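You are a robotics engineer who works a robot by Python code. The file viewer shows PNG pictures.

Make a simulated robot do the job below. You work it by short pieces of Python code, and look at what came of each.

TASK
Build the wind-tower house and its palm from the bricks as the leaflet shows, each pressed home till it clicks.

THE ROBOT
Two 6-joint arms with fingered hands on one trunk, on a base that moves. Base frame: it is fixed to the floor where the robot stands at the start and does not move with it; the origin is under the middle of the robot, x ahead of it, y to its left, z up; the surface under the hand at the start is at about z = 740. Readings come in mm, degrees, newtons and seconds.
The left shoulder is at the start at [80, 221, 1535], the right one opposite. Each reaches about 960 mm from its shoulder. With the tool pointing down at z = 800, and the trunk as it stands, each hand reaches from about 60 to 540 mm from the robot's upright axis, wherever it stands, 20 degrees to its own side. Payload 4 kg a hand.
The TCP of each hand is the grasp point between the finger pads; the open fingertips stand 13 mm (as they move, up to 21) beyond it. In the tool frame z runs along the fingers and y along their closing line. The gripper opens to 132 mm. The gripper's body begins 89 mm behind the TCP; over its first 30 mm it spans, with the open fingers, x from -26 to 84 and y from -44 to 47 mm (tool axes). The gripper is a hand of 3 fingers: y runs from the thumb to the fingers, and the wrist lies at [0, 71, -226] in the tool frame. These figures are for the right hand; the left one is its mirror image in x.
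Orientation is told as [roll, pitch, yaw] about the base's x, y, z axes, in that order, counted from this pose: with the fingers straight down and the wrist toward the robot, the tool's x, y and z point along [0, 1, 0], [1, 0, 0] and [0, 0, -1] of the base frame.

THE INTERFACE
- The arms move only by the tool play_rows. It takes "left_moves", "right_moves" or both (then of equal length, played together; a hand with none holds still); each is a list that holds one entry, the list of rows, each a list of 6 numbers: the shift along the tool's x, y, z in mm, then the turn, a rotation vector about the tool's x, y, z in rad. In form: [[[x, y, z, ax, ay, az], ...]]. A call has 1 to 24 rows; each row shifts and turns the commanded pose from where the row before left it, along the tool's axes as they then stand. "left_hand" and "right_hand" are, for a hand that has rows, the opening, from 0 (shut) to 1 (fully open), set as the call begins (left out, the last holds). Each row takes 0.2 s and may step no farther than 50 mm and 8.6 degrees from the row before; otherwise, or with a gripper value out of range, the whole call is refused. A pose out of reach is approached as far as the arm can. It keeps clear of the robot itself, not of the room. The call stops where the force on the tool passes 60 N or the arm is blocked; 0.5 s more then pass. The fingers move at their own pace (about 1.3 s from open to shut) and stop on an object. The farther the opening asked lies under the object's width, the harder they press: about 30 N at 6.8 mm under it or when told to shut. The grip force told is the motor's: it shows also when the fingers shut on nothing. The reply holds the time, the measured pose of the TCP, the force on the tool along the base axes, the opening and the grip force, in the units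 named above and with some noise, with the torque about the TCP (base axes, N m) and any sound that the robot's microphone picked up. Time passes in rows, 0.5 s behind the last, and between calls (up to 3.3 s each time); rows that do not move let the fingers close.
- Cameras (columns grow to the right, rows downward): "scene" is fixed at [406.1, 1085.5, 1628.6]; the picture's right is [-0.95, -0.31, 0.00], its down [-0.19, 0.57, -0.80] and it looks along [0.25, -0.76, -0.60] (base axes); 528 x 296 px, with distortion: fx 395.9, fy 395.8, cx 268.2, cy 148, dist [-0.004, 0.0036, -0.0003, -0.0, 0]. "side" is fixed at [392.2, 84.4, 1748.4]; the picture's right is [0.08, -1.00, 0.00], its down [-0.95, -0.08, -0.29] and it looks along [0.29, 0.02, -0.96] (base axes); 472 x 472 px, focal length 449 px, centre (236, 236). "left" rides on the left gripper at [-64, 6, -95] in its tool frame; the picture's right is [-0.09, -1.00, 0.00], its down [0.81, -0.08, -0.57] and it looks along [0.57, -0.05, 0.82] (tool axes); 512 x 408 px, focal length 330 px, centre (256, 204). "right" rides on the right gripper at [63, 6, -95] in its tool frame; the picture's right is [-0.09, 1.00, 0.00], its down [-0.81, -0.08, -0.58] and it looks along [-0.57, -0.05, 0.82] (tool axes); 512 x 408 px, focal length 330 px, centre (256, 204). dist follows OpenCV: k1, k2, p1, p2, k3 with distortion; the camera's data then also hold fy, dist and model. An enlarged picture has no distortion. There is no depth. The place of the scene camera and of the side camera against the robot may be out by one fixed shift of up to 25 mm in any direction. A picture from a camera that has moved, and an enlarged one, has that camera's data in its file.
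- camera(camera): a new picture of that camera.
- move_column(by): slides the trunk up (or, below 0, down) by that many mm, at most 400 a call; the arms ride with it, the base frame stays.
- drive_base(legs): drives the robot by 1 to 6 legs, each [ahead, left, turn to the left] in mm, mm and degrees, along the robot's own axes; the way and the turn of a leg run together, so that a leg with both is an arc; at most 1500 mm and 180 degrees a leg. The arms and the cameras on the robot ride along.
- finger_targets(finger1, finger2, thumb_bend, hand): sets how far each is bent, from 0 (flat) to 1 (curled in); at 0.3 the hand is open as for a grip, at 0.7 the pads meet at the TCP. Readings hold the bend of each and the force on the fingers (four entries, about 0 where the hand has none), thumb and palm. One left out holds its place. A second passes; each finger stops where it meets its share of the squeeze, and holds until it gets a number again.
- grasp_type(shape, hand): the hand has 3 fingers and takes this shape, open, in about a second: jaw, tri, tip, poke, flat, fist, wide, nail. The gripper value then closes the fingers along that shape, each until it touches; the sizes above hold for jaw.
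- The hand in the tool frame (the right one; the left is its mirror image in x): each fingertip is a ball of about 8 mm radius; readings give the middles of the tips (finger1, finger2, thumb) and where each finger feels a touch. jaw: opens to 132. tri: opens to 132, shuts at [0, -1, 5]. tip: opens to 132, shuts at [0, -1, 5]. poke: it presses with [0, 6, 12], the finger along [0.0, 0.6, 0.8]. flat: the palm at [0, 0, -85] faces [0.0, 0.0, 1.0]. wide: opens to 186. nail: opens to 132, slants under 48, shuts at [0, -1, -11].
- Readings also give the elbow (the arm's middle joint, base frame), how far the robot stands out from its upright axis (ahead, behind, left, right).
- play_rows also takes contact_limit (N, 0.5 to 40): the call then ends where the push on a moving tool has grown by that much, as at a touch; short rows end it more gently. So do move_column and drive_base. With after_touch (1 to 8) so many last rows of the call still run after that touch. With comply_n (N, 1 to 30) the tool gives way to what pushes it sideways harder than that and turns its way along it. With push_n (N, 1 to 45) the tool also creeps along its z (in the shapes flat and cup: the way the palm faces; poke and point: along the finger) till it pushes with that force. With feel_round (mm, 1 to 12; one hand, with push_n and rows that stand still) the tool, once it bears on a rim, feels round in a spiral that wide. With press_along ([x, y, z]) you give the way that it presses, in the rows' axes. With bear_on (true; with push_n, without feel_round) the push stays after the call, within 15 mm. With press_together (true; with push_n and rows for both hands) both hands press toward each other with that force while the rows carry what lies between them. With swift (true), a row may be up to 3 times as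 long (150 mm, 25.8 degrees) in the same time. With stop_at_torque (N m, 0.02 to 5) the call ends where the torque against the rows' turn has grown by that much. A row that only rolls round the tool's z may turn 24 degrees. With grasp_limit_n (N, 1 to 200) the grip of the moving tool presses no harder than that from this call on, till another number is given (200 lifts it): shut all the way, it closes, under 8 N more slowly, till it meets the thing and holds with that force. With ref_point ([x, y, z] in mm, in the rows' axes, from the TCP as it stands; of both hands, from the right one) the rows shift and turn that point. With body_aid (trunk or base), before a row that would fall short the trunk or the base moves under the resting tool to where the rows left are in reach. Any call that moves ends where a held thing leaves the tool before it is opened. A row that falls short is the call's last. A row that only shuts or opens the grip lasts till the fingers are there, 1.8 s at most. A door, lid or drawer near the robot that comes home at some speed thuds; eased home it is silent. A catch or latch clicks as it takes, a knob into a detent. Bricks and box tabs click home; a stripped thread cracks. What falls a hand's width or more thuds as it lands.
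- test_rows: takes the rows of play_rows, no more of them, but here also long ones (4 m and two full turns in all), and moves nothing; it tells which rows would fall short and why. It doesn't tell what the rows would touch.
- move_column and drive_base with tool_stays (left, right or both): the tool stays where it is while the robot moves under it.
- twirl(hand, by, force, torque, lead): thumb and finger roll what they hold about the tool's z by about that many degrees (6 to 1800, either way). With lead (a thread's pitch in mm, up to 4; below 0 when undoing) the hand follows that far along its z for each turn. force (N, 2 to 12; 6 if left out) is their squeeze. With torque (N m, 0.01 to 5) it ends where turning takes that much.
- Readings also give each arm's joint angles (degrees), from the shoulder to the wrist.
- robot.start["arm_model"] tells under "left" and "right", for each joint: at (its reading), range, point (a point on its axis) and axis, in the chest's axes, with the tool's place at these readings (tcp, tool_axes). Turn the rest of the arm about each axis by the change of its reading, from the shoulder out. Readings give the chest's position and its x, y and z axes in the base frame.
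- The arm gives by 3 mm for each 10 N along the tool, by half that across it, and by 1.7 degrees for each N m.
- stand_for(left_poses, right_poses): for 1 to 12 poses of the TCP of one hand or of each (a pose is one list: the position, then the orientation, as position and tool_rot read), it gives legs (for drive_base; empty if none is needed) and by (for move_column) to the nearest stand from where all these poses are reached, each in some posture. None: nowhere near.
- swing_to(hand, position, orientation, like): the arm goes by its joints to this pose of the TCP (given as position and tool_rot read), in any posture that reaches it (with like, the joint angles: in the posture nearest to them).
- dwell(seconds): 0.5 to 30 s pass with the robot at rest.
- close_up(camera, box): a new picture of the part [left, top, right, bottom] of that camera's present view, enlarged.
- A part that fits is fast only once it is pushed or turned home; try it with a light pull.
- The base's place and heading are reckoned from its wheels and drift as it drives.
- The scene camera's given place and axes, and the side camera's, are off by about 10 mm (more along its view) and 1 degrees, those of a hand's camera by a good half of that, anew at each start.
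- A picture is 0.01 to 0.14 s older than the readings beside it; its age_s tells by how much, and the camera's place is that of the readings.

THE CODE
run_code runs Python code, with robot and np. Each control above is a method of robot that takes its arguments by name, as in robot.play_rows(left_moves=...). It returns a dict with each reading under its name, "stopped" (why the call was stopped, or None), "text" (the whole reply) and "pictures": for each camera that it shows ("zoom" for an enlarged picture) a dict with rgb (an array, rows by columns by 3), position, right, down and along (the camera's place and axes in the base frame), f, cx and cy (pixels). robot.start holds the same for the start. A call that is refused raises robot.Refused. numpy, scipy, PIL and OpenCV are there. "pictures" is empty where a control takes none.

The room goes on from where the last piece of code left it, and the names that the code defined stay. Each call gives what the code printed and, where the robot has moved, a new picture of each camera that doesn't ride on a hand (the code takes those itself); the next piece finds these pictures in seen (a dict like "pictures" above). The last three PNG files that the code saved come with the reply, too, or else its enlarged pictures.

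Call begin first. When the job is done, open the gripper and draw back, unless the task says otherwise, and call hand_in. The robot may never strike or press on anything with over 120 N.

Request:
begin()

```text
The code runs in /workdir/runs/start0.
time_s: 0.0
left_position: [728.1, 221.4, 1001.6]
left_tool_rot: [0.0, -28.6, 0.0]
left_wrist_force: [0.0, -0.1, -0.4]
left_ft_torque: [-0.02, 0.02, -0.03]
left_grip_width: 131.8
left_gripper_force: 0.0
left_shape: jaw
left_bend: [0.3, 0.3, 0.3]
left_finger forces: [0.0, 0.1, 0.0, 0.1, 0.0, 0.1]
left_fingertips: [[-11.8, 73.5, 5.3], [12.0, 73.8, 5.1], [-0.2, -75.5, 3.6]]
left_joint angles: [0.0, 36.7, 0.0, 56.1, 0.0, -104.0, 0.0]
left_elbow: [333.9, 221.0, 1257.8]
right_position: [660.3, -170.8, 999.4]
right_tool_rot: [0.0, 0.1, 0.0]
right_wrist_force: [0.1, -0.1, -0.3]
right_ft_torque: [0.02, 0.0, -0.02]
right_grip_width: 131.8
right_gripper_force: 0.0
right_shape: jaw
right_bend: [0.3, 0.3, 0.3]
right_finger forces: [0.1, 0.1, 0.0, 0.1, 0.1, 0.1]
right_fingertips: [[12.3, 74.3, 4.6], [-12.1, 74.0, 5.3], [-0.4, -75.5, 4.7]]
right_joint angles: [-4.4, 54.3, 0.0, 21.8, 3.2, -115.8, 4.8]
right_elbow: [406.7, -198.5, 1348.7]
trunk travel left (down, up): [-788.0, 52.0]
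robot x, y, heading: [2.5, 2.3, -0.2]
stands out: [807.0, 290.0, 293.0, 298.0]
chest position: [5.9, 0.9, 1536.6]
chest axes: [[1.0, 0.0, -0.0039], [0.0, 1.0, -0.0001], [0.0039, 0.0001, 1.0]]
at 0 s; pictures: scene, side
```

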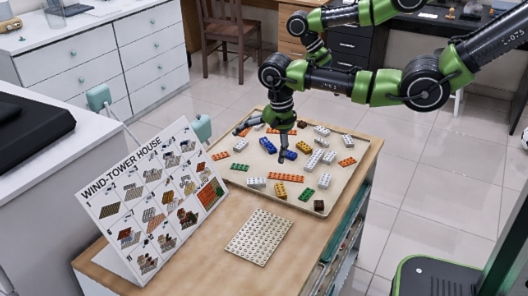

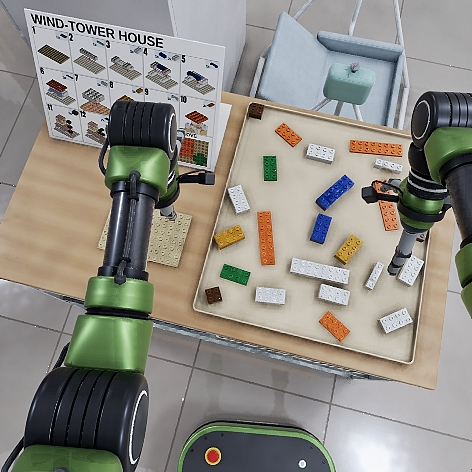

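```python
import numpy as np, cv2
from PIL import Image
print(robot.start.keys())
print(robot.start['arm_model'])
def save(p,name):
    Image.fromarray(p['rgb'] if isinstance(p,dict) else p).save(name)
r=robot.close_up(camera='scene',box=[70,110,240,296])
print(r['text'])
p=r['pictures']['zoom']; print(p['rgb'].shape,{k:v for k,v in p.items() if k!='rgb'})
save(p,'a.png')
r=robot.close_up(camera='side',box=[15,15,235,175]); save(r['pictures']['zoom'],'b.png')
r=robot.camera(camera='left'); save(r['pictures']['left'],'c.png')
```

```text
dict_keys(['stopped', 'text', 'time_s', 'left_position', 'left_tool_rot', 'left_wrist_force', 'left_ft_torque', 'left_grip_width', 'left_gripper_force', 'left_shape', 'left_bend', 'left_finger forces', 'left_fingertips', 'left_joint angles', 'left_elbow', 'right_position', 'right_tool_rot', 'right_wrist_force', 'right_ft_torque', 'right_grip_width', 'right_gripper_force', 'right_shape', 'right_bend', 'right_finger forces', 'right_fingertips', 'right_joint angles', 'right_elbow', 'trunk travel left (down, up)', 'robot x, y, heading', 'stands out', 'chest position', 'chest axes', 'pictures', 'arm_model'])
{'left': {'at': [0.0, 36.66, 0.0, 56.11, 0.0, -103.96, -0.01], 'range': [[-107.0, 107.0], [-66.0, 124.0], [0.0, 0.0], [2.0, 147.0], [-164.0, 164.0], [-115.0, 115.0], [-172.0, 172.0]], 'point': [[73.6, 220.6, 104.1], [74.0, 220.6, 0.5], [141.6, 220.6, -89.5], [329.4, 220.6, -276.7], [440.7, 220.6, -308.9], [673.0, 220.6, -296.8], [659.6, 220.7, -365.5]], 'axis': [[-0.0039, -0.0001, 1.0], [0.0, -1.0, -0.0001], [0.0, 0.0, 0.0], [0.0, -1.0, -0.0001], [-0.9986, 0.0, -0.0521], [0.0, -1.0, -0.0002], [0.1903, -0.0002, 0.9817]], 'slides': [False, False, False, False, False, False, False], 'tcp': [720.6, 220.7, -528.4], 'tool_axes': [[0.0002, 1.0,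 0.0001], [0.8744, -0.0003, 0.4853], [0.4853, 0.0, -0.8744]]}, 'right': {'at': [-4.45, 54.25, 0.0, 21.81, 3.16, -115.82, 4.79], 'range': [[-107.0, 107.0], [-66.0, 124.0], [0.0, 0.0], [2.0, 147.0], [-164.0, 164.0], [-115.0, 115.0], [-172.0, 172.0]], 'point': [[73.6, -221.1, 104.0], [74.0, -221.1, 0.4], [165.3, -214.0, -65.0], [400.3, -195.7, -186.6], [497.3, -188.2, -249.4], [722.6, -170.7, -304.6], [677.9, -170.7, -358.5]], 'axis': [[0.0039, 0.0001, -1.0], [0.0775, -0.997, 0.0002], [0.0, 0.0, 0.0], [0.0775, -0.997, 0.0002], [0.9686, 0.0753, -0.2372], [0.0644, -0.9965, -0.0534], [-0.6382, 0.0, -0.7699]], 'slides': [False, False, False, False, False, False, False], 'tcp': [653.2, -170.7, -530.6], 'tool_axes': [[-0.0001, 1.0, 0.0001], [1.0, 0.0001, 0.006], [0.006, 0.0001, -1.0]]}}
1.59 times; it has an f, cx and cy of its own
(296, 528, 3) {'position': array([ 406.1, 1085.5, 1628.6]), 'right': array([-0.9498, -0.3127,  0.    ]), 'down': array([-0.1862,  0.5655, -0.8034]), 'along': array([ 0.2513, -0.7631, -0.5954]), 'f': 629.6, 'cx': 428.8, 'cy': 60.3, 'age_s': 0.071}
at 0 s; pictures: a.png, b.png, c.png
```

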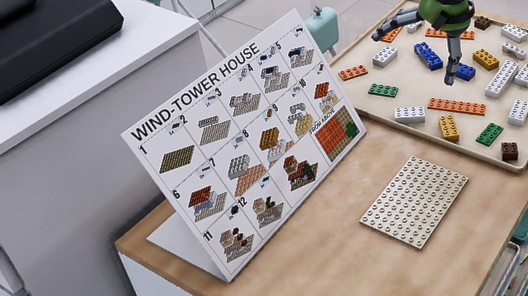

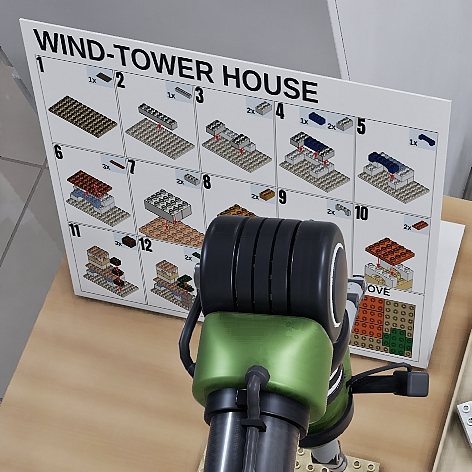

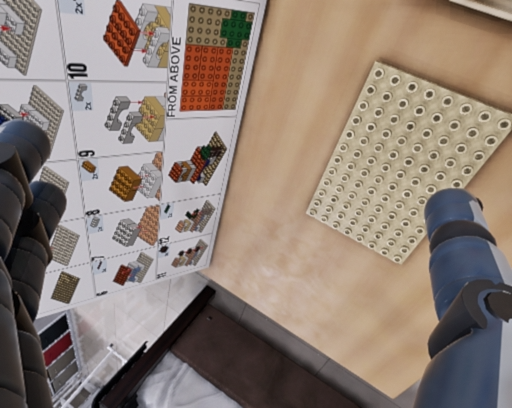

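```python
from scipy.spatial.transform import Rotation as Rot
R0=np.array([[0,1,0],[1,0,0],[0,0,-1.]]).T
def rpy2R(rpy): return Rot.from_euler('xyz',rpy,degrees=True).as_matrix()@R0
def R2rpy(R): return Rot.from_matrix(R@R0.T).as_euler('xyz',degrees=True)
def zoom(cam,box):
    return robot.close_up(camera=cam,box=[int(b) for b in box])['pictures']['zoom']
def up(im,s): return cv2.resize(im,None,fx=s,fy=s,interpolation=cv2.INTER_CUBIC)
ps=[zoom('side',b)['rgb'] for b in ([28,35,108,115],[88,42,168,122],[145,50,225,130])]
print([p.shape for p in ps])
for i,p in enumerate(ps): save(up(p,2),f'z{i}.png')
```

```text
[(472, 472, 3), (472, 472, 3), (472, 472, 3)]
at 0 s; pictures: z0.png, z1.png, z2.png
```

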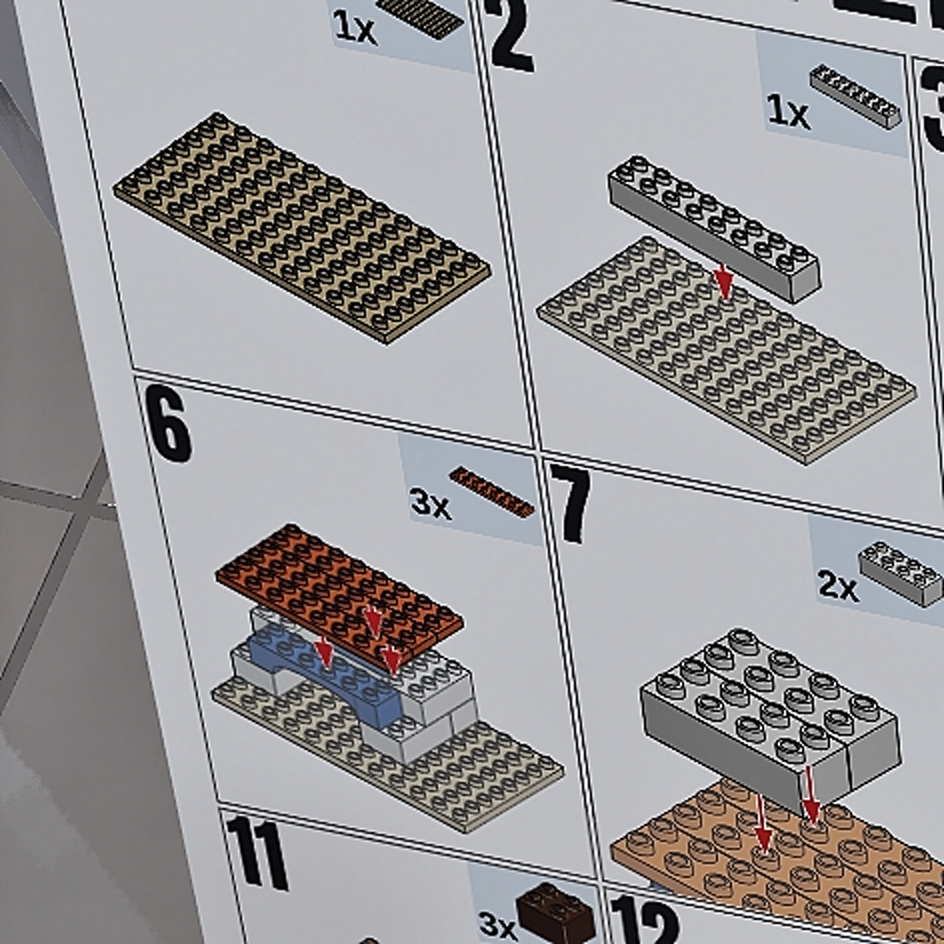

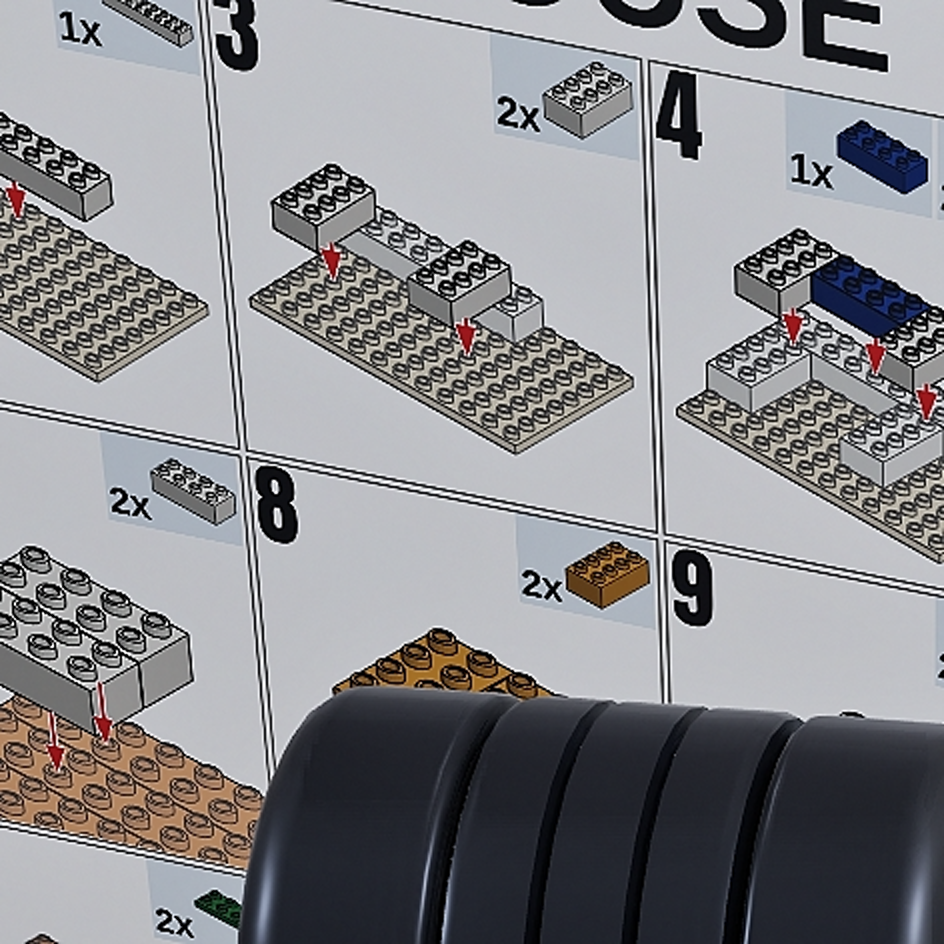

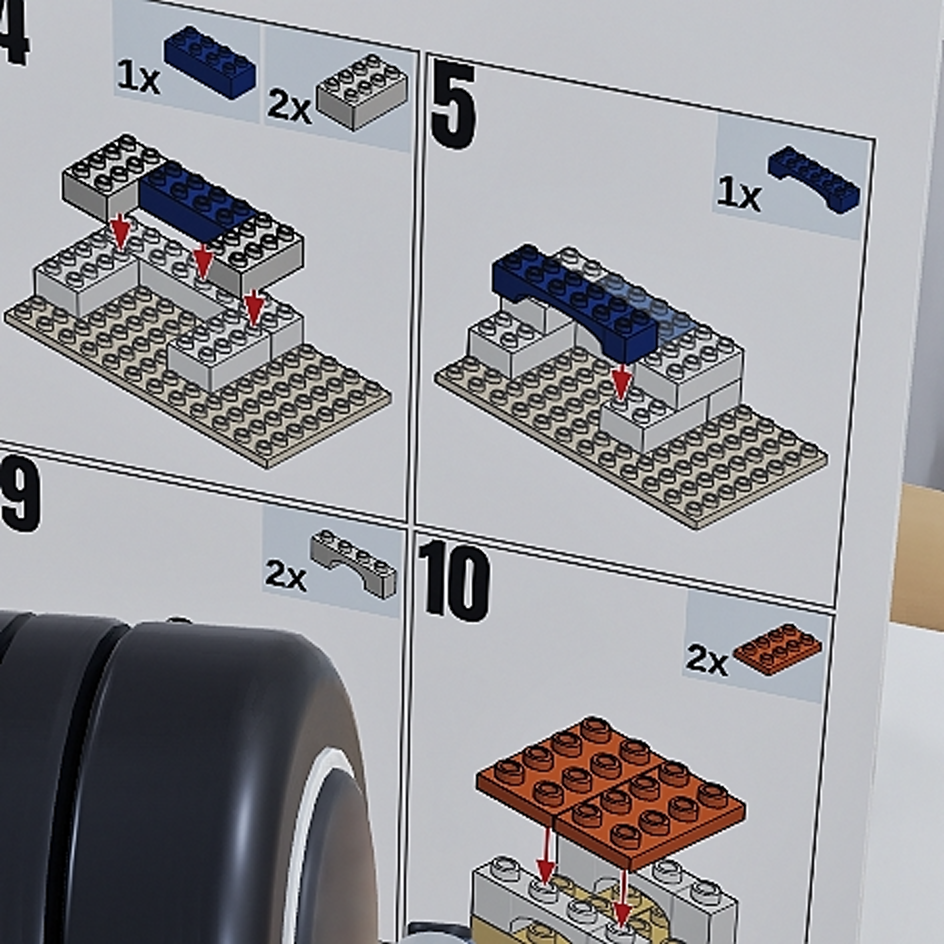

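```python
S={}
def upd(r):
    for k,v in r.items():
        if k not in('pictures','text'): S[k]=v
    return r
upd(robot.start)
def pose(h): return np.array(S[h+'_position'],float), rpy2R(S[h+'_tool_rot'])
def ray(p,u,v):
    d=np.array(p['along'])+np.array(p['right'])*(u-p['cx'])/p['f']+np.array(p['down'])*(v-p['cy'])/p['f']
    return d/np.linalg.norm(d)
def hit(p,u,v,z):
    d=ray(p,u,v); o=np.array(p['position']); return o+d*(z-o[2])/d[2]
def proj(p,X):
    X=np.asarray(X,float)-np.array(p['position'])
    z=X@np.array(p['along'])
    return np.stack([p['cx']+p['f']*(X@np.array(p['right']))/z,p['cy']+p['f']*(X@np.array(p['down']))/z],-1)
sp=robot.start['pictures']['side']
for n,(u,v) in dict(plateBR=(178,267),plateTR=(192,215),plateBL=(98,248),trayTL=(249,102),trayBL=(192,308),trayBR=(414,363),tableBR=(436,389),tableBL=(0,276),tableTL=(44,125),leafBL=(50,138),leafBR=(212,172),tableTR=(410,133)).items():
    print(n,hit(sp,u,v,740).round())
print(hit(sp,255,422,300),hit(sp,255,422,200))
def rows_to(p0,Ra,p1,Rb,step=40,astep=7,n=None):
    rv=Rot.from_matrix(Ra.T@Rb).as_rotvec()
    if n is None: n=max(1,int(np.ceil(np.linalg.norm(p1-p0)/step)),int(np.ceil(np.degrees(np.linalg.norm(rv))/astep)))
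    rows=[];R=Ra.copy();dR=Rot.from_rotvec(rv/n).as_matrix()
    for i in range(n):
        rows.append([float(x) for x in list(R.T@((p1-p0)/n))+list(rv/n)]); R=R@dR
    return rows
p,R=pose('left')
rows=rows_to(p,R,np.array([520,480,1080.]),rpy2R([0,-20,0]))
print(robot.test_rows(left_moves=[rows])['text'])
```

```text
plateBR [615. 237. 740.]
plateTR [743. 218. 740.]
plateBL [644. 428. 740.]
trayTL [1064.  106.  740.]
trayBL [524. 194. 740.]
trayBR [ 445. -297.  740.]
tableBR [ 396. -342.  740.]
tableBL [560. 640. 740.]
tableTL [954. 620. 740.]
leafBL [918. 597. 740.]
leafBR [859. 182. 740.]
tableTR [1007. -306.  740.]
[258.40438196  16.33288137 300.        ] [249.16690487  11.63341171 200.        ]
left hand would fall short: row 3, 4, 5, 6, 7, 8, 9 (row 3: joint 5 at its end (1 is at the shoulder); short by 17.0 mm and 1.0 degrees; no clear posture reaches the last pose from here; it does with the base 0.0 mm ahead and -200.0 to the left; it does with the tool turned by [20.0, -21.0, 7.0] degrees about the base axes; with body_aid the robot looks for a place from which the rows are in reach)
left fingertips at the last pose, as now bent (base frame): [[590.0, 467.0, 1101.0], [590.0, 491.0, 1101.0], [450.0, 479.0, 1051.0]]
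at 0 s; pictures: scene, side
```

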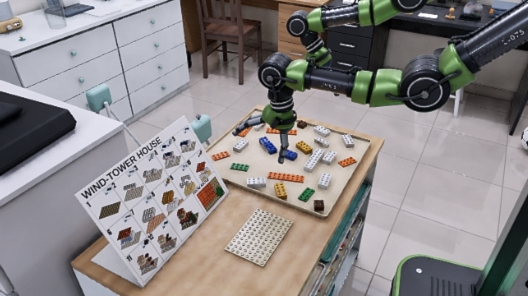

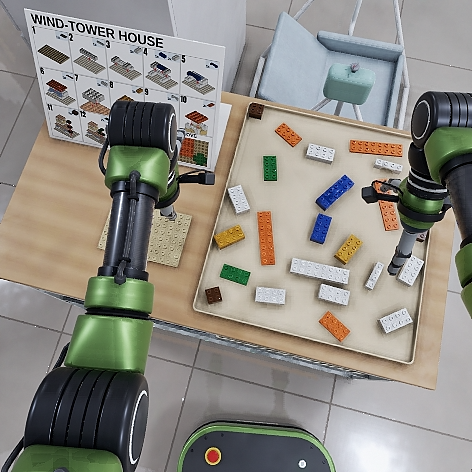

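```python
from scipy.optimize import least_squares
AM=robot.start['arm_model']
JI=[0,1,3,4,5,6]
def fk_chest(h,q):
    m=AM[h]; R=np.eye(3); t=np.zeros(3); pts=[]
    for i in JI:
        a=np.array(m['axis'][i]); a=a/np.linalg.norm(a); c=np.array(m['point'][i])
        pts.append(R@c+t)
        Ri=Rot.from_rotvec(a*np.radians(q[i]-m['at'][i])).as_matrix()
        t=t+R@(c-Ri@c); R=R@Ri
    return R@np.array(m['tcp'])+t, R@np.array(m['tool_axes']).T, pts
def chest(): return np.array(S['chest position'],float), np.array(S['chest axes']).T
def ik(h,p,R,cp=None,cR=None,q0=None):
    if cp is None: cp=chest()[0]
    if cR is None: cR=chest()[1]
    pc=cR.T@(np.array(p)-cp); Rc=cR.T@R
    q=np.array(S[h+'_joint angles'] if q0 is None else q0,float)
    lo=np.array([AM[h]['range'][i][0] for i in JI]); hi=np.array([AM[h]['range'][i][1] for i in JI])
    def f(x):
        qq=q.copy(); qq[JI]=x
        a,b,_=fk_chest(h,qq)
        return np.r_[a-pc,Rot.from_matrix(b@Rc.T).as_rotvec()*300]
    s=least_squares(f,np.clip(q[JI],lo+.01,hi-.01),bounds=(lo,hi),max_nfev=60)
    q[JI]=s.x
    return q,np.linalg.norm(s.fun)
cp,cR=chest()
for h in('left','right'):
    a,b,pts=fk_chest(h,S[h+'_joint angles']); print(cR@a+cp,R2rpy(cR@b).round(1),[ (cR@x+cp).round() for x in pts])
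for dz in (0,-100,-200,-300,-400):
    print('dz',dz)
    for z in (760,900):
        out=[]
        for x in range(300,1001,100):
            q,e=ik('right',[x,-150,z],rpy2R([0,0,0]),cp+[0,0,dz])
            out.append(f"{x}:{'ok' if e<1 else int(e)}({q[1]:.0f},{q[3]:.0f},{q[5]:.0f})")
        print(z,' '.join(out))
```

```text
[ 724.60412378  221.5630259  1005.7169305 ] [  0.  -28.8  -0. ] [array([  80.,  222., 1640.]), array([  80.,  222., 1537.]), array([ 334.,  221., 1259.]), array([ 446.,  221., 1226.]), array([ 678.,  221., 1238.]), array([ 664.,  222., 1169.])]
[ 657.54495137 -170.17088995 1003.91050153] [ 0.  -0.2 -0.1] [array([  80., -220., 1640.]), array([  80., -220., 1537.]), array([ 406., -195., 1349.]), array([ 502., -188., 1286.]), array([ 728., -170., 1230.]), array([ 683., -170., 1176.])]
dz 0
760 300:ok(-5,71,-105) 400:ok(11,51,-102) 500:16(36,12,-86) 600:74(40,12,-84) 700:136(44,12,-82) 800:202(47,12,-79) 900:272(50,12,-76) 1000:344(52,12,-72)
900 300:55(-18,102,-115) 400:62(-1,85,-115) 500:39(23,53,-115) 600:1(50,12,-101) 700:68(53,12,-97) 800:138(56,12,-92) 900:211(58,12,-87) 1000:286(59,12,-82)
dz -100
760 300:30(-14,94,-115) 400:32(3,76,-115) 500:5(22,54,-115) 600:20(47,12,-96) 700:86(50,12,-93) 800:155(53,12,-88) 900:227(55,12,-84) 1000:301(57,12,-79)
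900 300:228(46,2,-114) 400:169(52,2,-114) 500:104(58,2,-112) 600:38(55,16,-115) 700:31(60,12,-108) 800:104(62,12,-102) 900:178(64,12,-96) 1000:255(65,12,-90)
dz -200
760 300:90(-24,114,-115) 400:104(-7,98,-115) 500:88(42,26,-115) 600:19(46,28,-115) 700:45(57,12,-104) 800:116(59,12,-98) 900:190(61,12,-92) 1000:266(63,12,-87)
900 300:288(51,2,-115) 400:223(58,2,-115) 500:150(64,2,-115) 600:72(68,2,-115) 700:4(71,5,-115) 800:78(69,12,-112) 900:155(70,12,-104) 1000:233(71,12,-97)
dz -300
760 300:262(49,2,-115) 400:199(56,2,-115) 500:130(61,2,-115) 600:56(66,2,-115) 700:13(64,12,-115) 800:87(66,12,-108) 900:163(68,12,-101) 1000:240(69,12,-94)
900 300:354(57,2,-115) 400:284(64,2,-115) 500:207(70,2,-115) 600:126(75,2,-115) 700:49(78,2,-115) 800:65(80,3,-115) 900:141(77,12,-113) 1000:219(78,12,-104)
dz -400
760 300:327(55,2,-115) 400:259(61,2,-115) 500:184(67,2,-115) 600:104(72,2,-115) 700:25(76,2,-115) 800:68(75,9,-115) 900:145(75,12,-109) 1000:223(75,12,-101)
900 300:417(66,2,-115) 400:343(73,2,-115) 500:262(78,2,-115) 600:180(81,2,-115) 700:104(85,2,-115) 800:79(87,2,-115) 900:137(87,6,-115) 1000:214(84,12,-111)
at 0 s; pictures: none, as the robot has not moved
```

```python
def ikbest(h,p,R,cp=None,cR=None):
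    best=None
    for q4,q6 in ((0,0),(40,90),(-40,-90),(40,-90),(-40,90),(10,160),(-10,-160)):
        q0=[0,30,0,55,q4,-80,q6]
        q,e=ik(h,p,R,cp,cR,q0)
        if best is None or e<best[1]-.5: best=(q,e)
        if e<.5: break
    return best
import time
t=time.time()
for dz in (0,-150):
  for yaw in (45,90,135,-45,-90,-135):
    for z in (760,900):
        out=[]
        for x in range(400,901,100):
            q,e=ikbest('right',[x,-150,z],rpy2R([0,0,yaw]),cp+[0,0,dz])
            out.append(f"{x}:{'ok' if e<1 else int(e)}({q[1]:.0f},{q[3]:.0f},{q[4]:.0f},{q[5]:.0f},{q[6]:.0f})")
        print(dz,yaw,z,' '.join(out))
print(time.time()-t)
```

```text
0 45 760 400:ok(10,53,-17,-100,-24) 500:11(35,12,-19,-83,-22) 600:67(40,12,-21,-80,-24) 700:128(43,12,-22,-77,-26) 800:194(47,12,-23,-74,-27) 900:263(49,12,-23,-71,-28)
0 45 900 400:44(-1,87,-20,-115,-34) 500:20(18,65,-22,-115,-35) 600:ok(41,29,-21,-104,-32) 700:59(52,12,-22,-92,-30) 800:129(55,12,-22,-87,-31) 900:201(57,12,-23,-81,-31)
0 90 760 400:ok(3,62,-36,-85,-56) 500:ok(22,35,-39,-76,-55) 600:42(38,12,-42,-65,-51) 700:103(42,12,-43,-61,-53) 800:169(45,12,-44,-57,-55) 900:238(48,12,-45,-54,-55)
0 90 900 400:ok(-5,95,-38,-105,-72) 500:ok(10,78,-38,-100,-74) 600:ok(28,52,-38,-92,-72) 700:29(51,12,-40,-74,-62) 800:99(54,12,-41,-68,-62) 900:172(56,12,-42,-63,-62)
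0 135 760 400:ok(-6,72,-45,-58,-89) 500:ok(10,53,-46,-53,-92) 600:12(35,12,-59,-40,-76) 700:73(40,12,-58,-36,-80) 800:140(43,12,-58,-33,-81) 900:211(46,12,-59,-31,-82)
0 135 900 400:ok(-13,103,-38,-77,-106) 500:ok(1,89,-37,-73,-111) 600:ok(17,68,-37,-67,-112) 700:ok(41,29,-42,-54,-102) 800:64(52,12,-47,-43,-95) 900:139(54,12,-49,-38,-95)
0 -45 760 400:ok(6,58,29,-93,42) 500:3(35,12,29,-78,33) 600:60(39,12,29,-76,34) 700:122(43,12,29,-74,34) 800:189(46,12,29,-71,34) 900:259(49,12,29,-68,34)
0 -45 900 400:3(-2,92,32,-115,56) 500:ok(15,72,31,-113,53) 600:ok(36,38,29,-102,46) 700:52(52,12,28,-88,40) 800:123(55,12,28,-83,39) 900:196(57,12,28,-78,38)
0 -90 760 400:ok(-2,68,43,-72,74) 500:ok(16,44,44,-68,70) 600:32(37,12,49,-57,60) 700:94(41,12,48,-55,61) 800:161(44,12,48,-52,61) 900:232(47,12,49,-49,61)
0 -90 900 400:ok(-9,100,40,-90,90) 500:ok(6,83,40,-89,89) 600:ok(24,58,40,-84,85) 700:19(50,12,44,-67,71) 800:90(53,12,44,-63,70) 900:164(55,12,45,-58,69)
0 -135 760 400:ok(-10,75,40,-41,114) 500:ok(6,58,42,-40,111) 600:3(35,12,62,-29,86) 700:66(39,12,60,-28,89) 800:134(43,12,59,-27,89) 900:206(46,12,60,-25,89)
0 -135 900 400:ok(-17,106,29,-60,131) 500:ok(-1,92,29,-62,131) 600:ok(15,72,31,-59,128) 700:ok(36,38,36,-48,119) 800:57(52,12,45,-36,106) 900:133(54,12,47,-32,104)
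-150 45 760 400:51(-2,89,-21,-115,-35) 500:28(18,66,-22,-115,-36) 600:ok(39,34,-22,-107,-33) 700:55(53,12,-22,-93,-31) 800:125(56,12,-22,-88,-31) 900:197(58,12,-23,-82,-31)
-150 45 900 400:136(-12,116,-24,-115,-46) 500:127(9,93,-27,-115,-48) 600:62(65,2,-21,-109,-32) 700:6(63,12,-23,-108,-35) 800:79(65,12,-23,-101,-36) 900:154(67,12,-23,-94,-35)
-150 90 760 400:ok(-5,97,-38,-107,-73) 500:ok(10,80,-39,-102,-76) 600:ok(27,55,-38,-93,-73) 700:25(52,12,-40,-75,-63) 800:95(54,12,-41,-69,-63) 900:168(56,12,-42,-64,-63)
-150 90 900 400:40(-6,119,-42,-115,-89) 500:19(10,101,-43,-115,-91) 600:ok(26,80,-42,-112,-89) 700:ok(45,47,-40,-100,-82) 800:46(64,12,-39,-81,-71) 900:121(66,12,-40,-74,-70)
-150 135 760 400:ok(-13,105,-38,-78,-108) 500:ok(1,91,-36,-74,-112) 600:ok(17,71,-36,-69,-113) 700:ok(39,35,-40,-56,-105) 800:59(53,12,-47,-44,-96) 900:135(55,12,-48,-39,-95)
-150 135 900 400:ok(-10,126,-37,-97,-122) 500:ok(4,111,-35,-93,-126) 600:ok(18,93,-34,-88,-126) 700:ok(34,68,-33,-79,-123) 800:6(63,12,-39,-56,-108) 900:84(64,12,-41,-49,-106)
-150 -45 760 400:9(-2,94,32,-115,57) 500:ok(14,74,31,-114,54) 600:ok(35,42,29,-104,47) 700:48(53,12,28,-89,40) 800:119(55,12,28,-84,39) 900:192(57,12,28,-79,38)
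-150 -45 900 400:88(-9,117,36,-115,72) 500:86(9,96,36,-115,69) 600:56(35,60,34,-115,61) 700:ok(59,20,29,-107,48) 800:73(65,12,28,-97,45) 900:149(66,12,28,-90,43)
-150 -90 760 400:ok(-9,101,40,-92,91) 500:ok(6,85,40,-91,91) 600:ok(23,61,40,-86,86) 700:14(51,12,43,-68,71) 800:86(54,12,44,-64,71) 900:160(56,12,44,-59,69)
-150 -90 900 400:ok(-6,122,43,-110,107) 500:ok(8,106,43,-108,106) 600:ok(23,85,41,-104,102) 700:ok(41,54,40,-94,94) 800:36(64,12,41,-75,79) 900:113(65,12,42,-69,77)
-150 -135 760 400:ok(-17,108,28,-62,132) 500:ok(-2,94,29,-63,132) 600:ok(14,74,30,-60,129) 700:ok(35,42,35,-51,121) 800:52(52,12,44,-37,107) 900:129(55,12,46,-33,105)
-150 -135 900 400:ok(-14,129,25,-84,144) 500:ok(1,114,26,-84,143) 600:ok(16,96,26,-81,140) 700:ok(32,71,27,-73,136) 800:ok(59,20,34,-53,122) 900:77(64,12,37,-43,117)
34.36869812011719
at 0 s; pictures: none, as the robot has not moved
```

```python
def play(h,rows,hand=None,**kw):
    a={h+'_moves':[rows]}
    if hand is not None: a[h+'_hand']=hand
    a.update(kw)
    return upd(robot.play_rows(**a))
def path_rows(poses,step=40,astep=7):
    rows=[]
    for (a,A),(b,B) in zip(poses[:-1],poses[1:]): rows+=rows_to(a,A,b,B,step,astep)
    return rows
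def Rz(d): return Rot.from_euler('z',d,degrees=True).as_matrix()
def swing_sh(h,deg):
    p,R=pose(h); c,cR=chest(); o=c+cR@np.array(AM[h]['point'][0])
    n=int(abs(deg)//3)+1
    ps=[(o+Rz(deg*i/n)@(p-o),Rz(deg*i/n)@R) for i in range(n+1)]
    rows=path_rows(ps,48,8)
    return play(h,rows)
r=swing_sh('left',38); print(r['stopped'],pose('left')[0],S['left_tool_rot'])
r=swing_sh('right',-30); print(r['text'])
```

```text
None [ 590.   618.  1001.5] [-0.4, -28.8, 38.2]
time_s: 7.0
left_position: [589.2, 618.2, 1002.3]
left_tool_rot: [-0.4, -28.8, 38.2]
left_wrist_force: [-0.2, 0.2, 0.1]
left_ft_torque: [-0.01, -0.02, 0.02]
left_grip_width: 131.8
left_gripper_force: 0.1
left_shape: jaw
left_bend: [0.3, 0.3, 0.3]
left_finger forces: [0.0, 0.1, 0.0, 0.0, 0.1, 0.0]
left_fingertips: [[-11.8, 73.5, 5.3], [12.0, 73.8, 5.1], [-0.2, -75.5, 3.6]]
left_joint angles: [38.2, 36.3, 0.0, 56.7, 0.4, -104.1, -0.2]
left_elbow: [278.9, 375.3, 1254.8]
right_position: [607.4, -467.6, 999.1]
right_tool_rot: [0.1, 0.4, -29.9]
right_wrist_force: [0.7, -0.4, -0.9]
right_ft_torque: [0.03, -0.01, 0.02]
right_grip_width: 131.8
right_gripper_force: 0.1
right_shape: jaw
right_bend: [0.3, 0.3, 0.3]
right_finger forces: [0.1, 0.0, 0.1, 0.0, 0.0, 0.0]
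right_fingertips: [[12.3, 74.3, 4.6], [-12.1, 74.0, 5.3], [-0.4, -75.5, 4.7]]
right_joint angles: [25.9, 56.1, 0.0, 18.0, 2.9, -114.2, 4.1]
right_elbow: [377.9, -363.2, 1354.6]
right joints allow a turn about the tool's z of: [170.0, -170.0]
trunk travel left (down, up): [-788.0, 52.0]
robot x, y, heading: [2.5, 2.3, -0.2]
stands out: [736.0, 290.0, 682.0, 564.0]
chest position: [4.6, 0.1, 1535.2]
chest axes: [[1.0, 0.0, -0.0035], [0.0, 1.0, -0.0004], [0.0035, 0.0004, 1.0]]
at 7 s; pictures: scene, side
```

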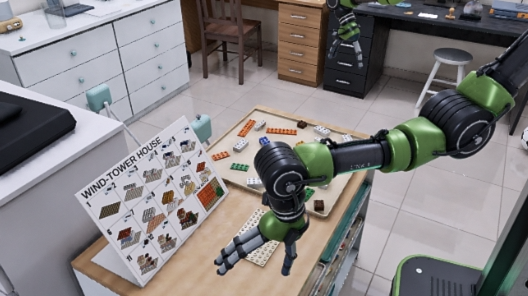

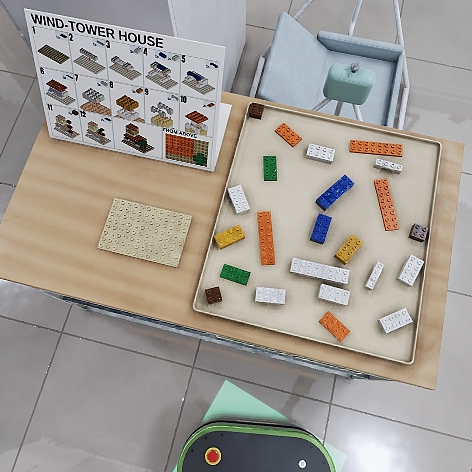

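```python
side0=seen['side']
ps=[zoom('side',b)['rgb'] for b in ([40,72,120,152],[95,82,175,162],[145,92,225,172])]
for i,p in enumerate(ps): save(up(p,2.5),f'z{i}.png')
```

```text
at 7 s; pictures: z0.png, z1.png, z2.png
```

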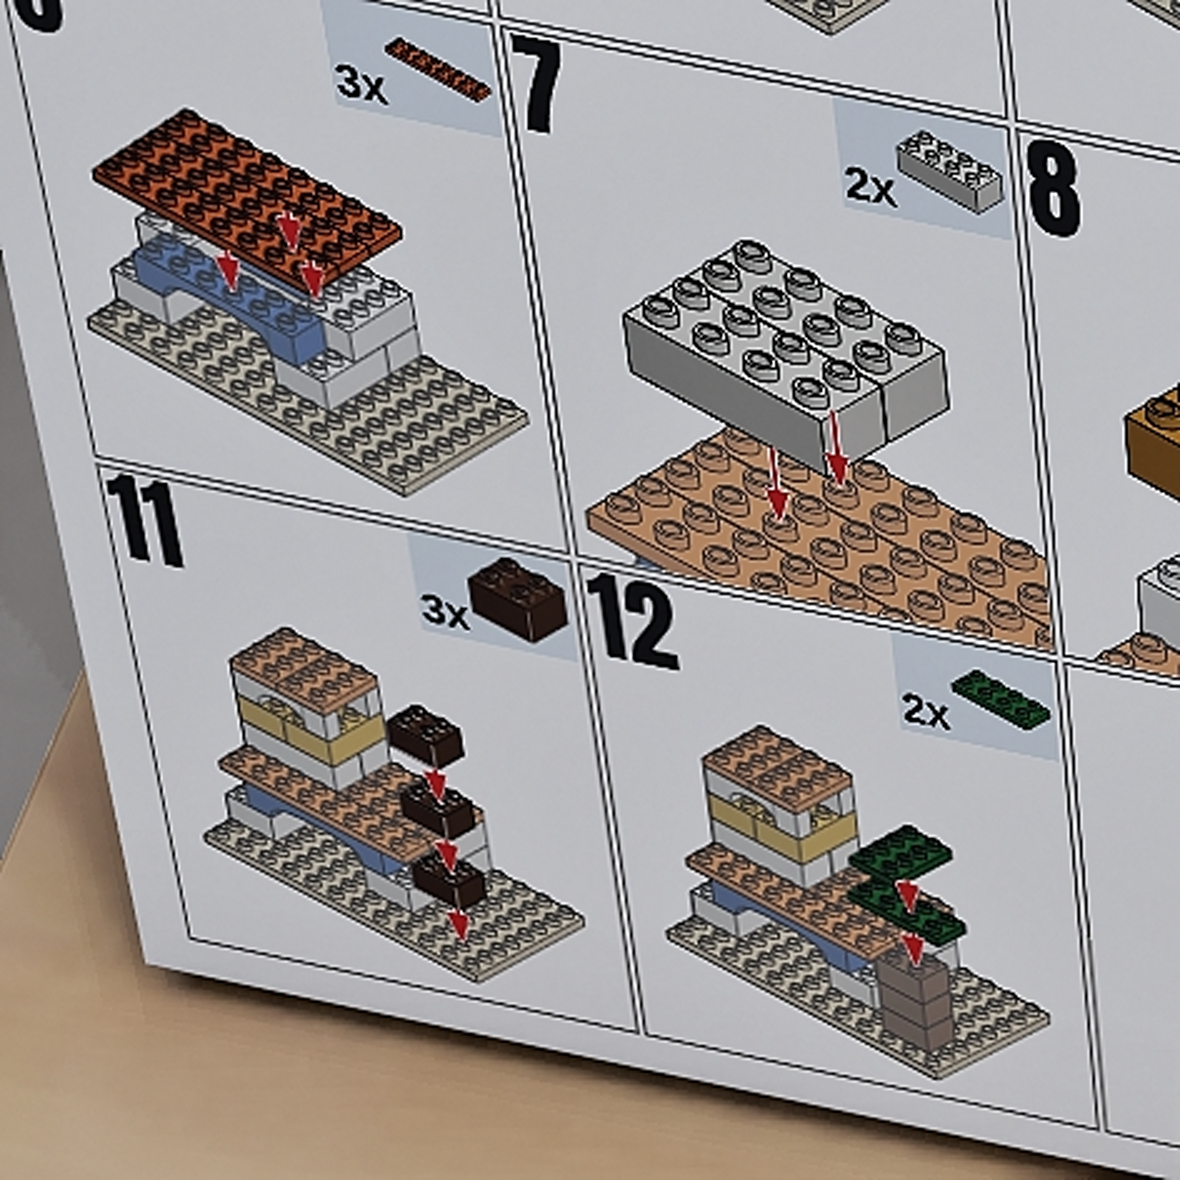

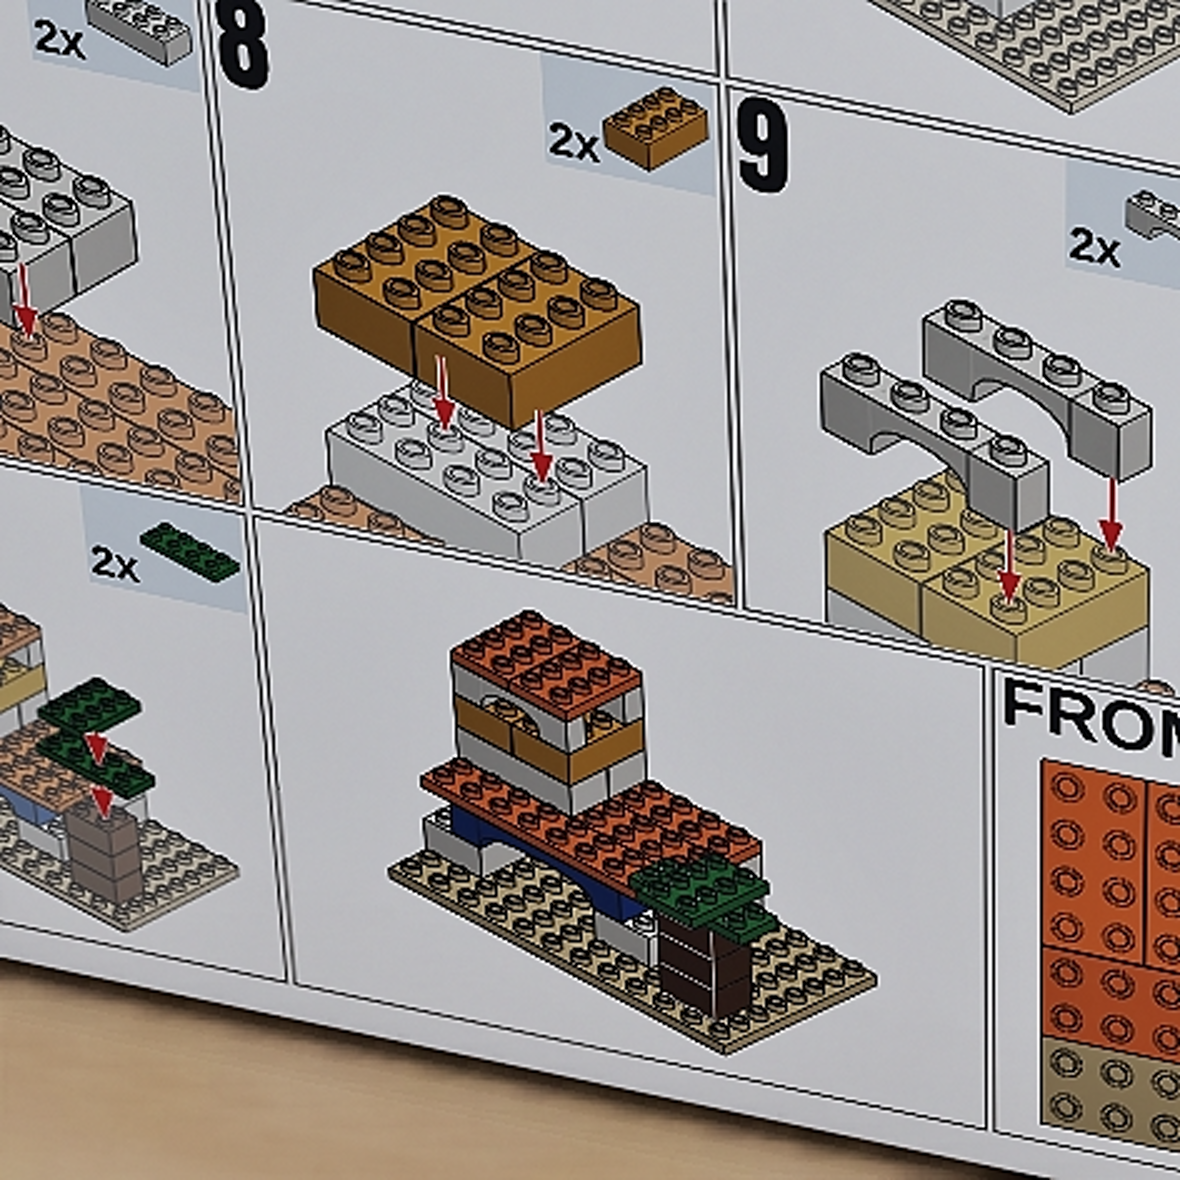

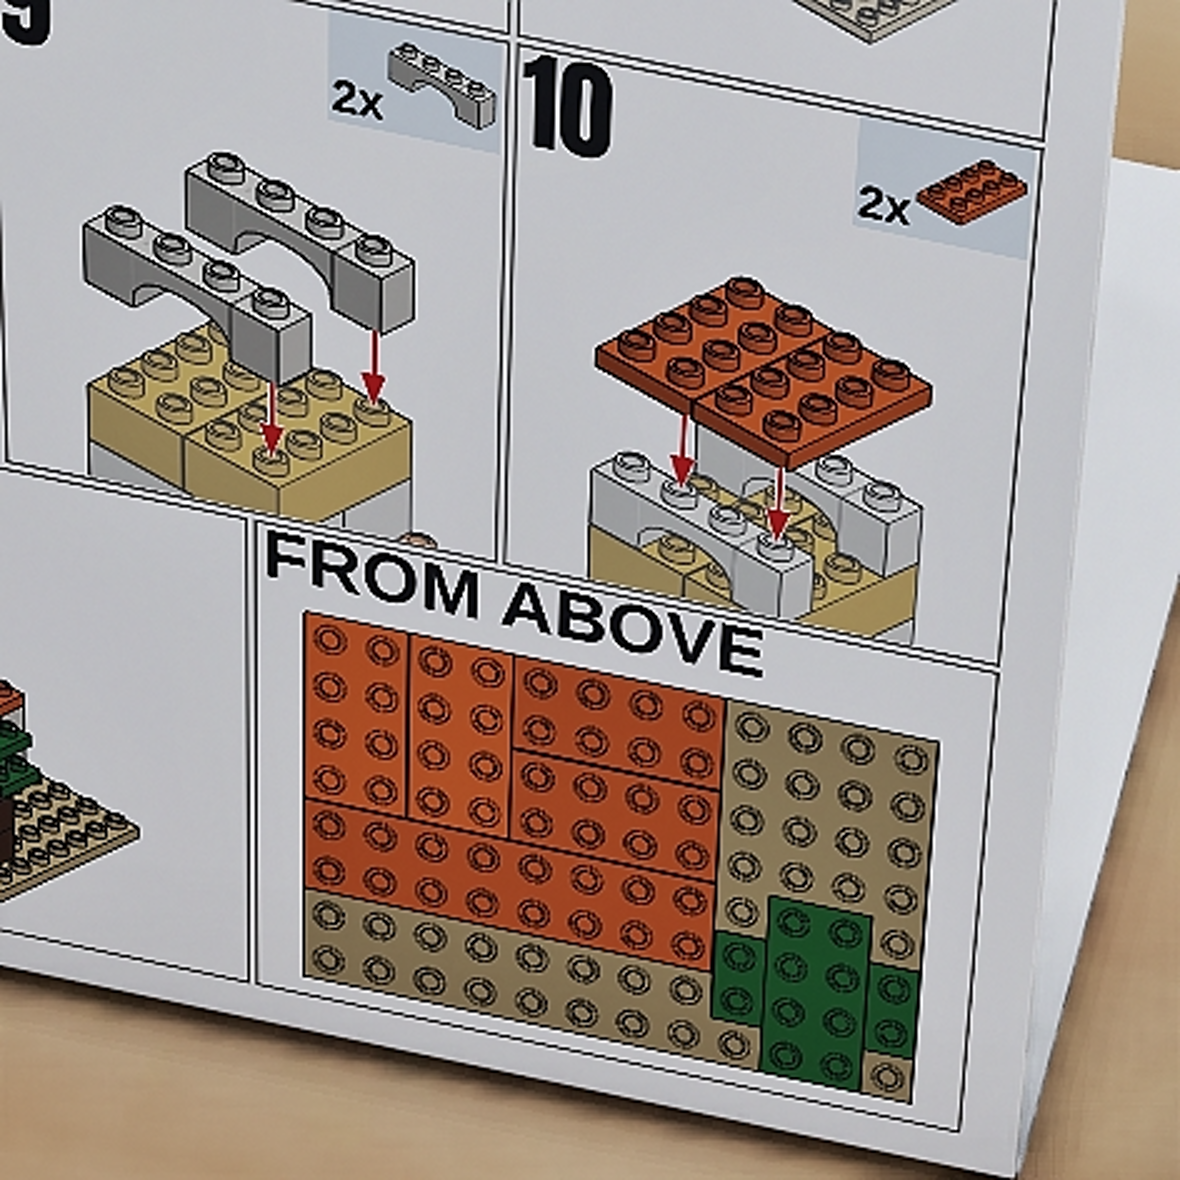

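```python
tz=[zoom('side',b) for b in ([235,95,435,295],[185,175,385,375],[300,170,460,330])]
for i,p in enumerate(tz): save(up(p['rgb'],2.2),f'z{i}.png')
```

```text
at 7 s; pictures: z0.png, z1.png, z2.png
```

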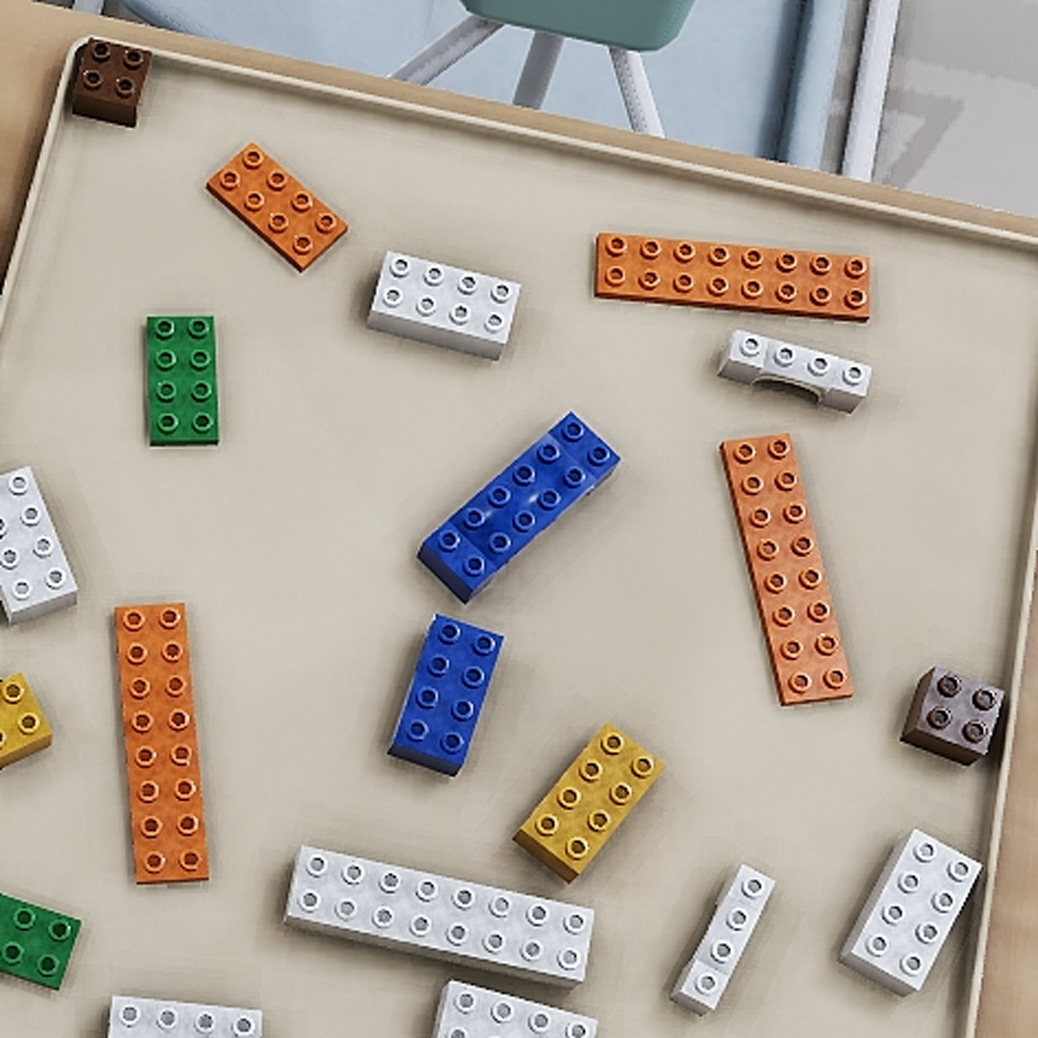

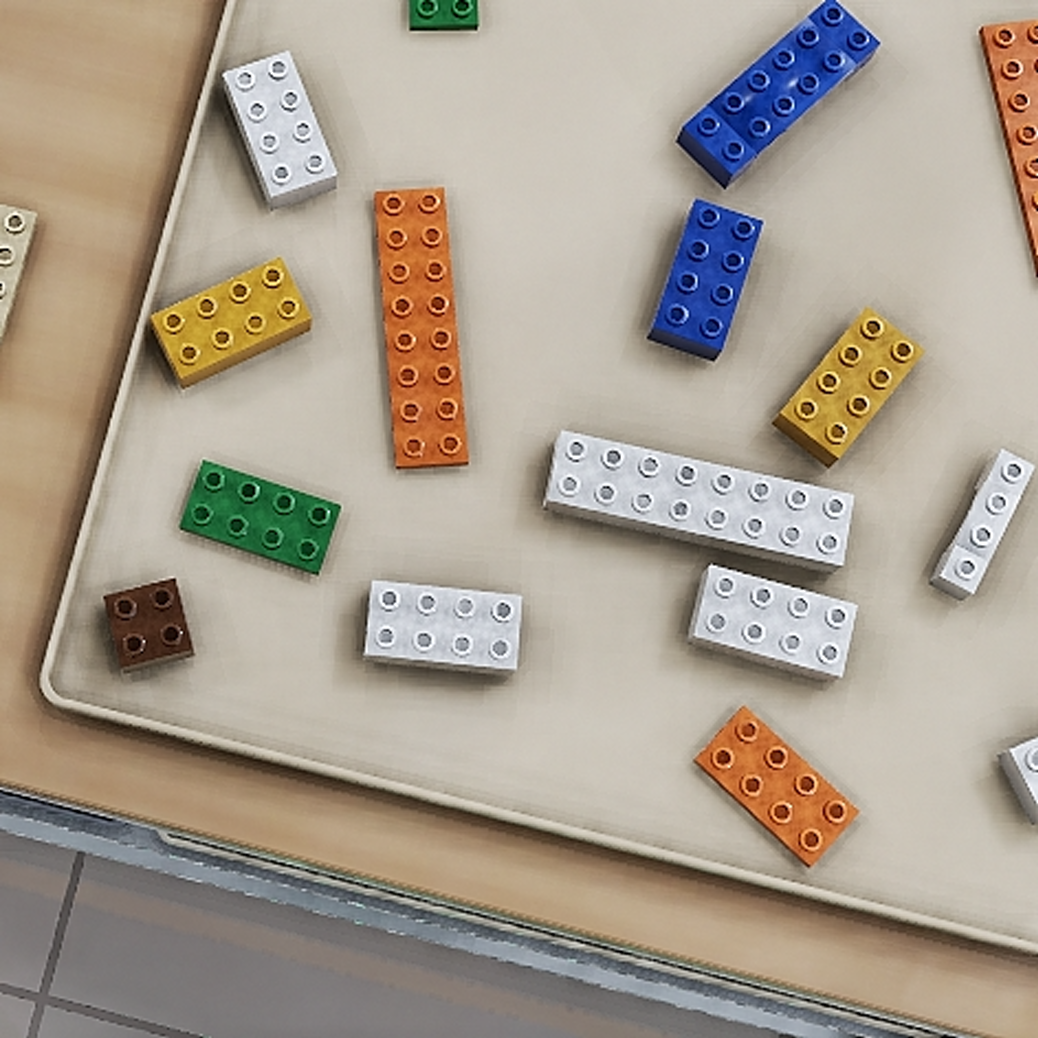

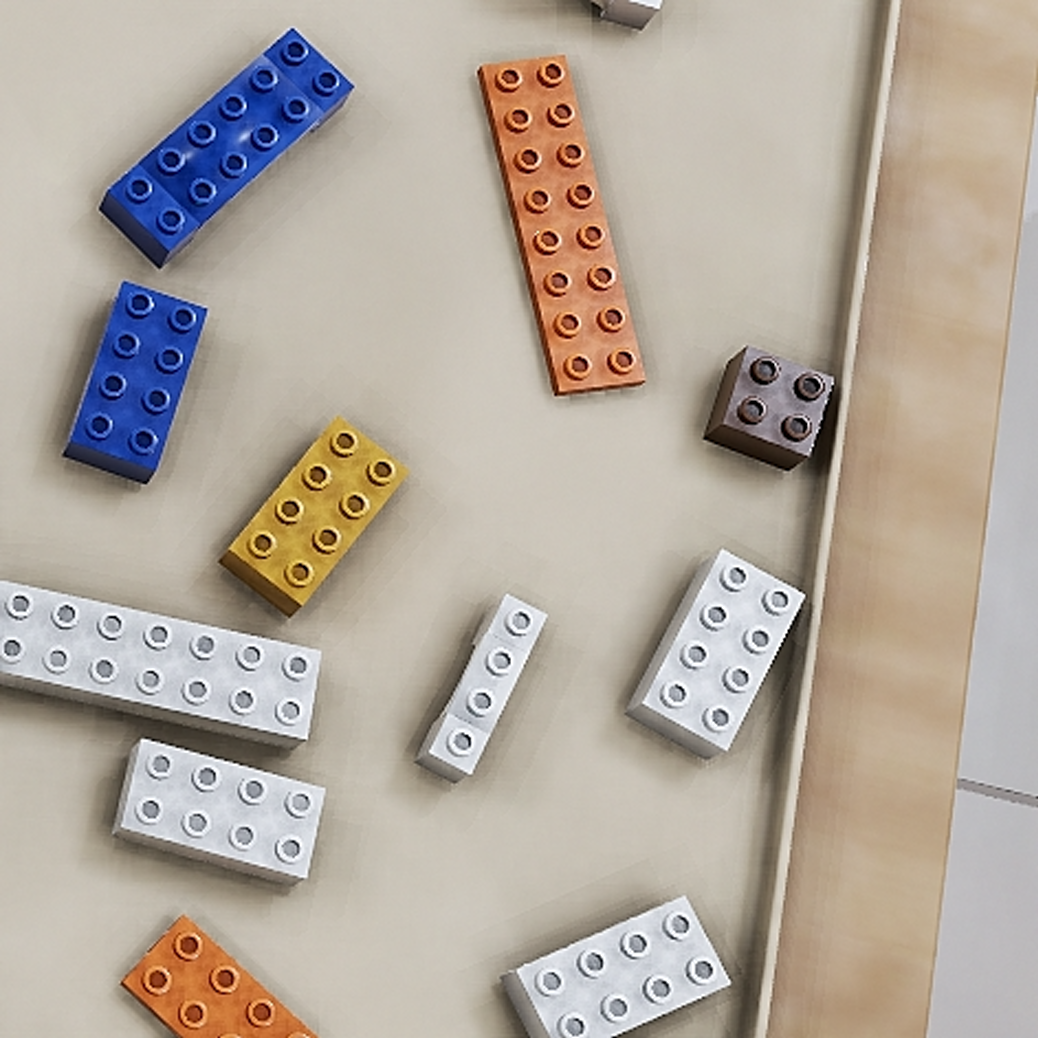

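```python
save(up(zoom('scene',[195,190,315,290])['rgb'],2),'z0.png')
save(up(zoom('scene',[280,150,528,296])['rgb'],2),'z1.png')
save(up(zoom('side',[90,180,200,290])['rgb'],2),'z2.png')
```

```text
at 7 s; pictures: z0.png, z1.png, z2.png
```

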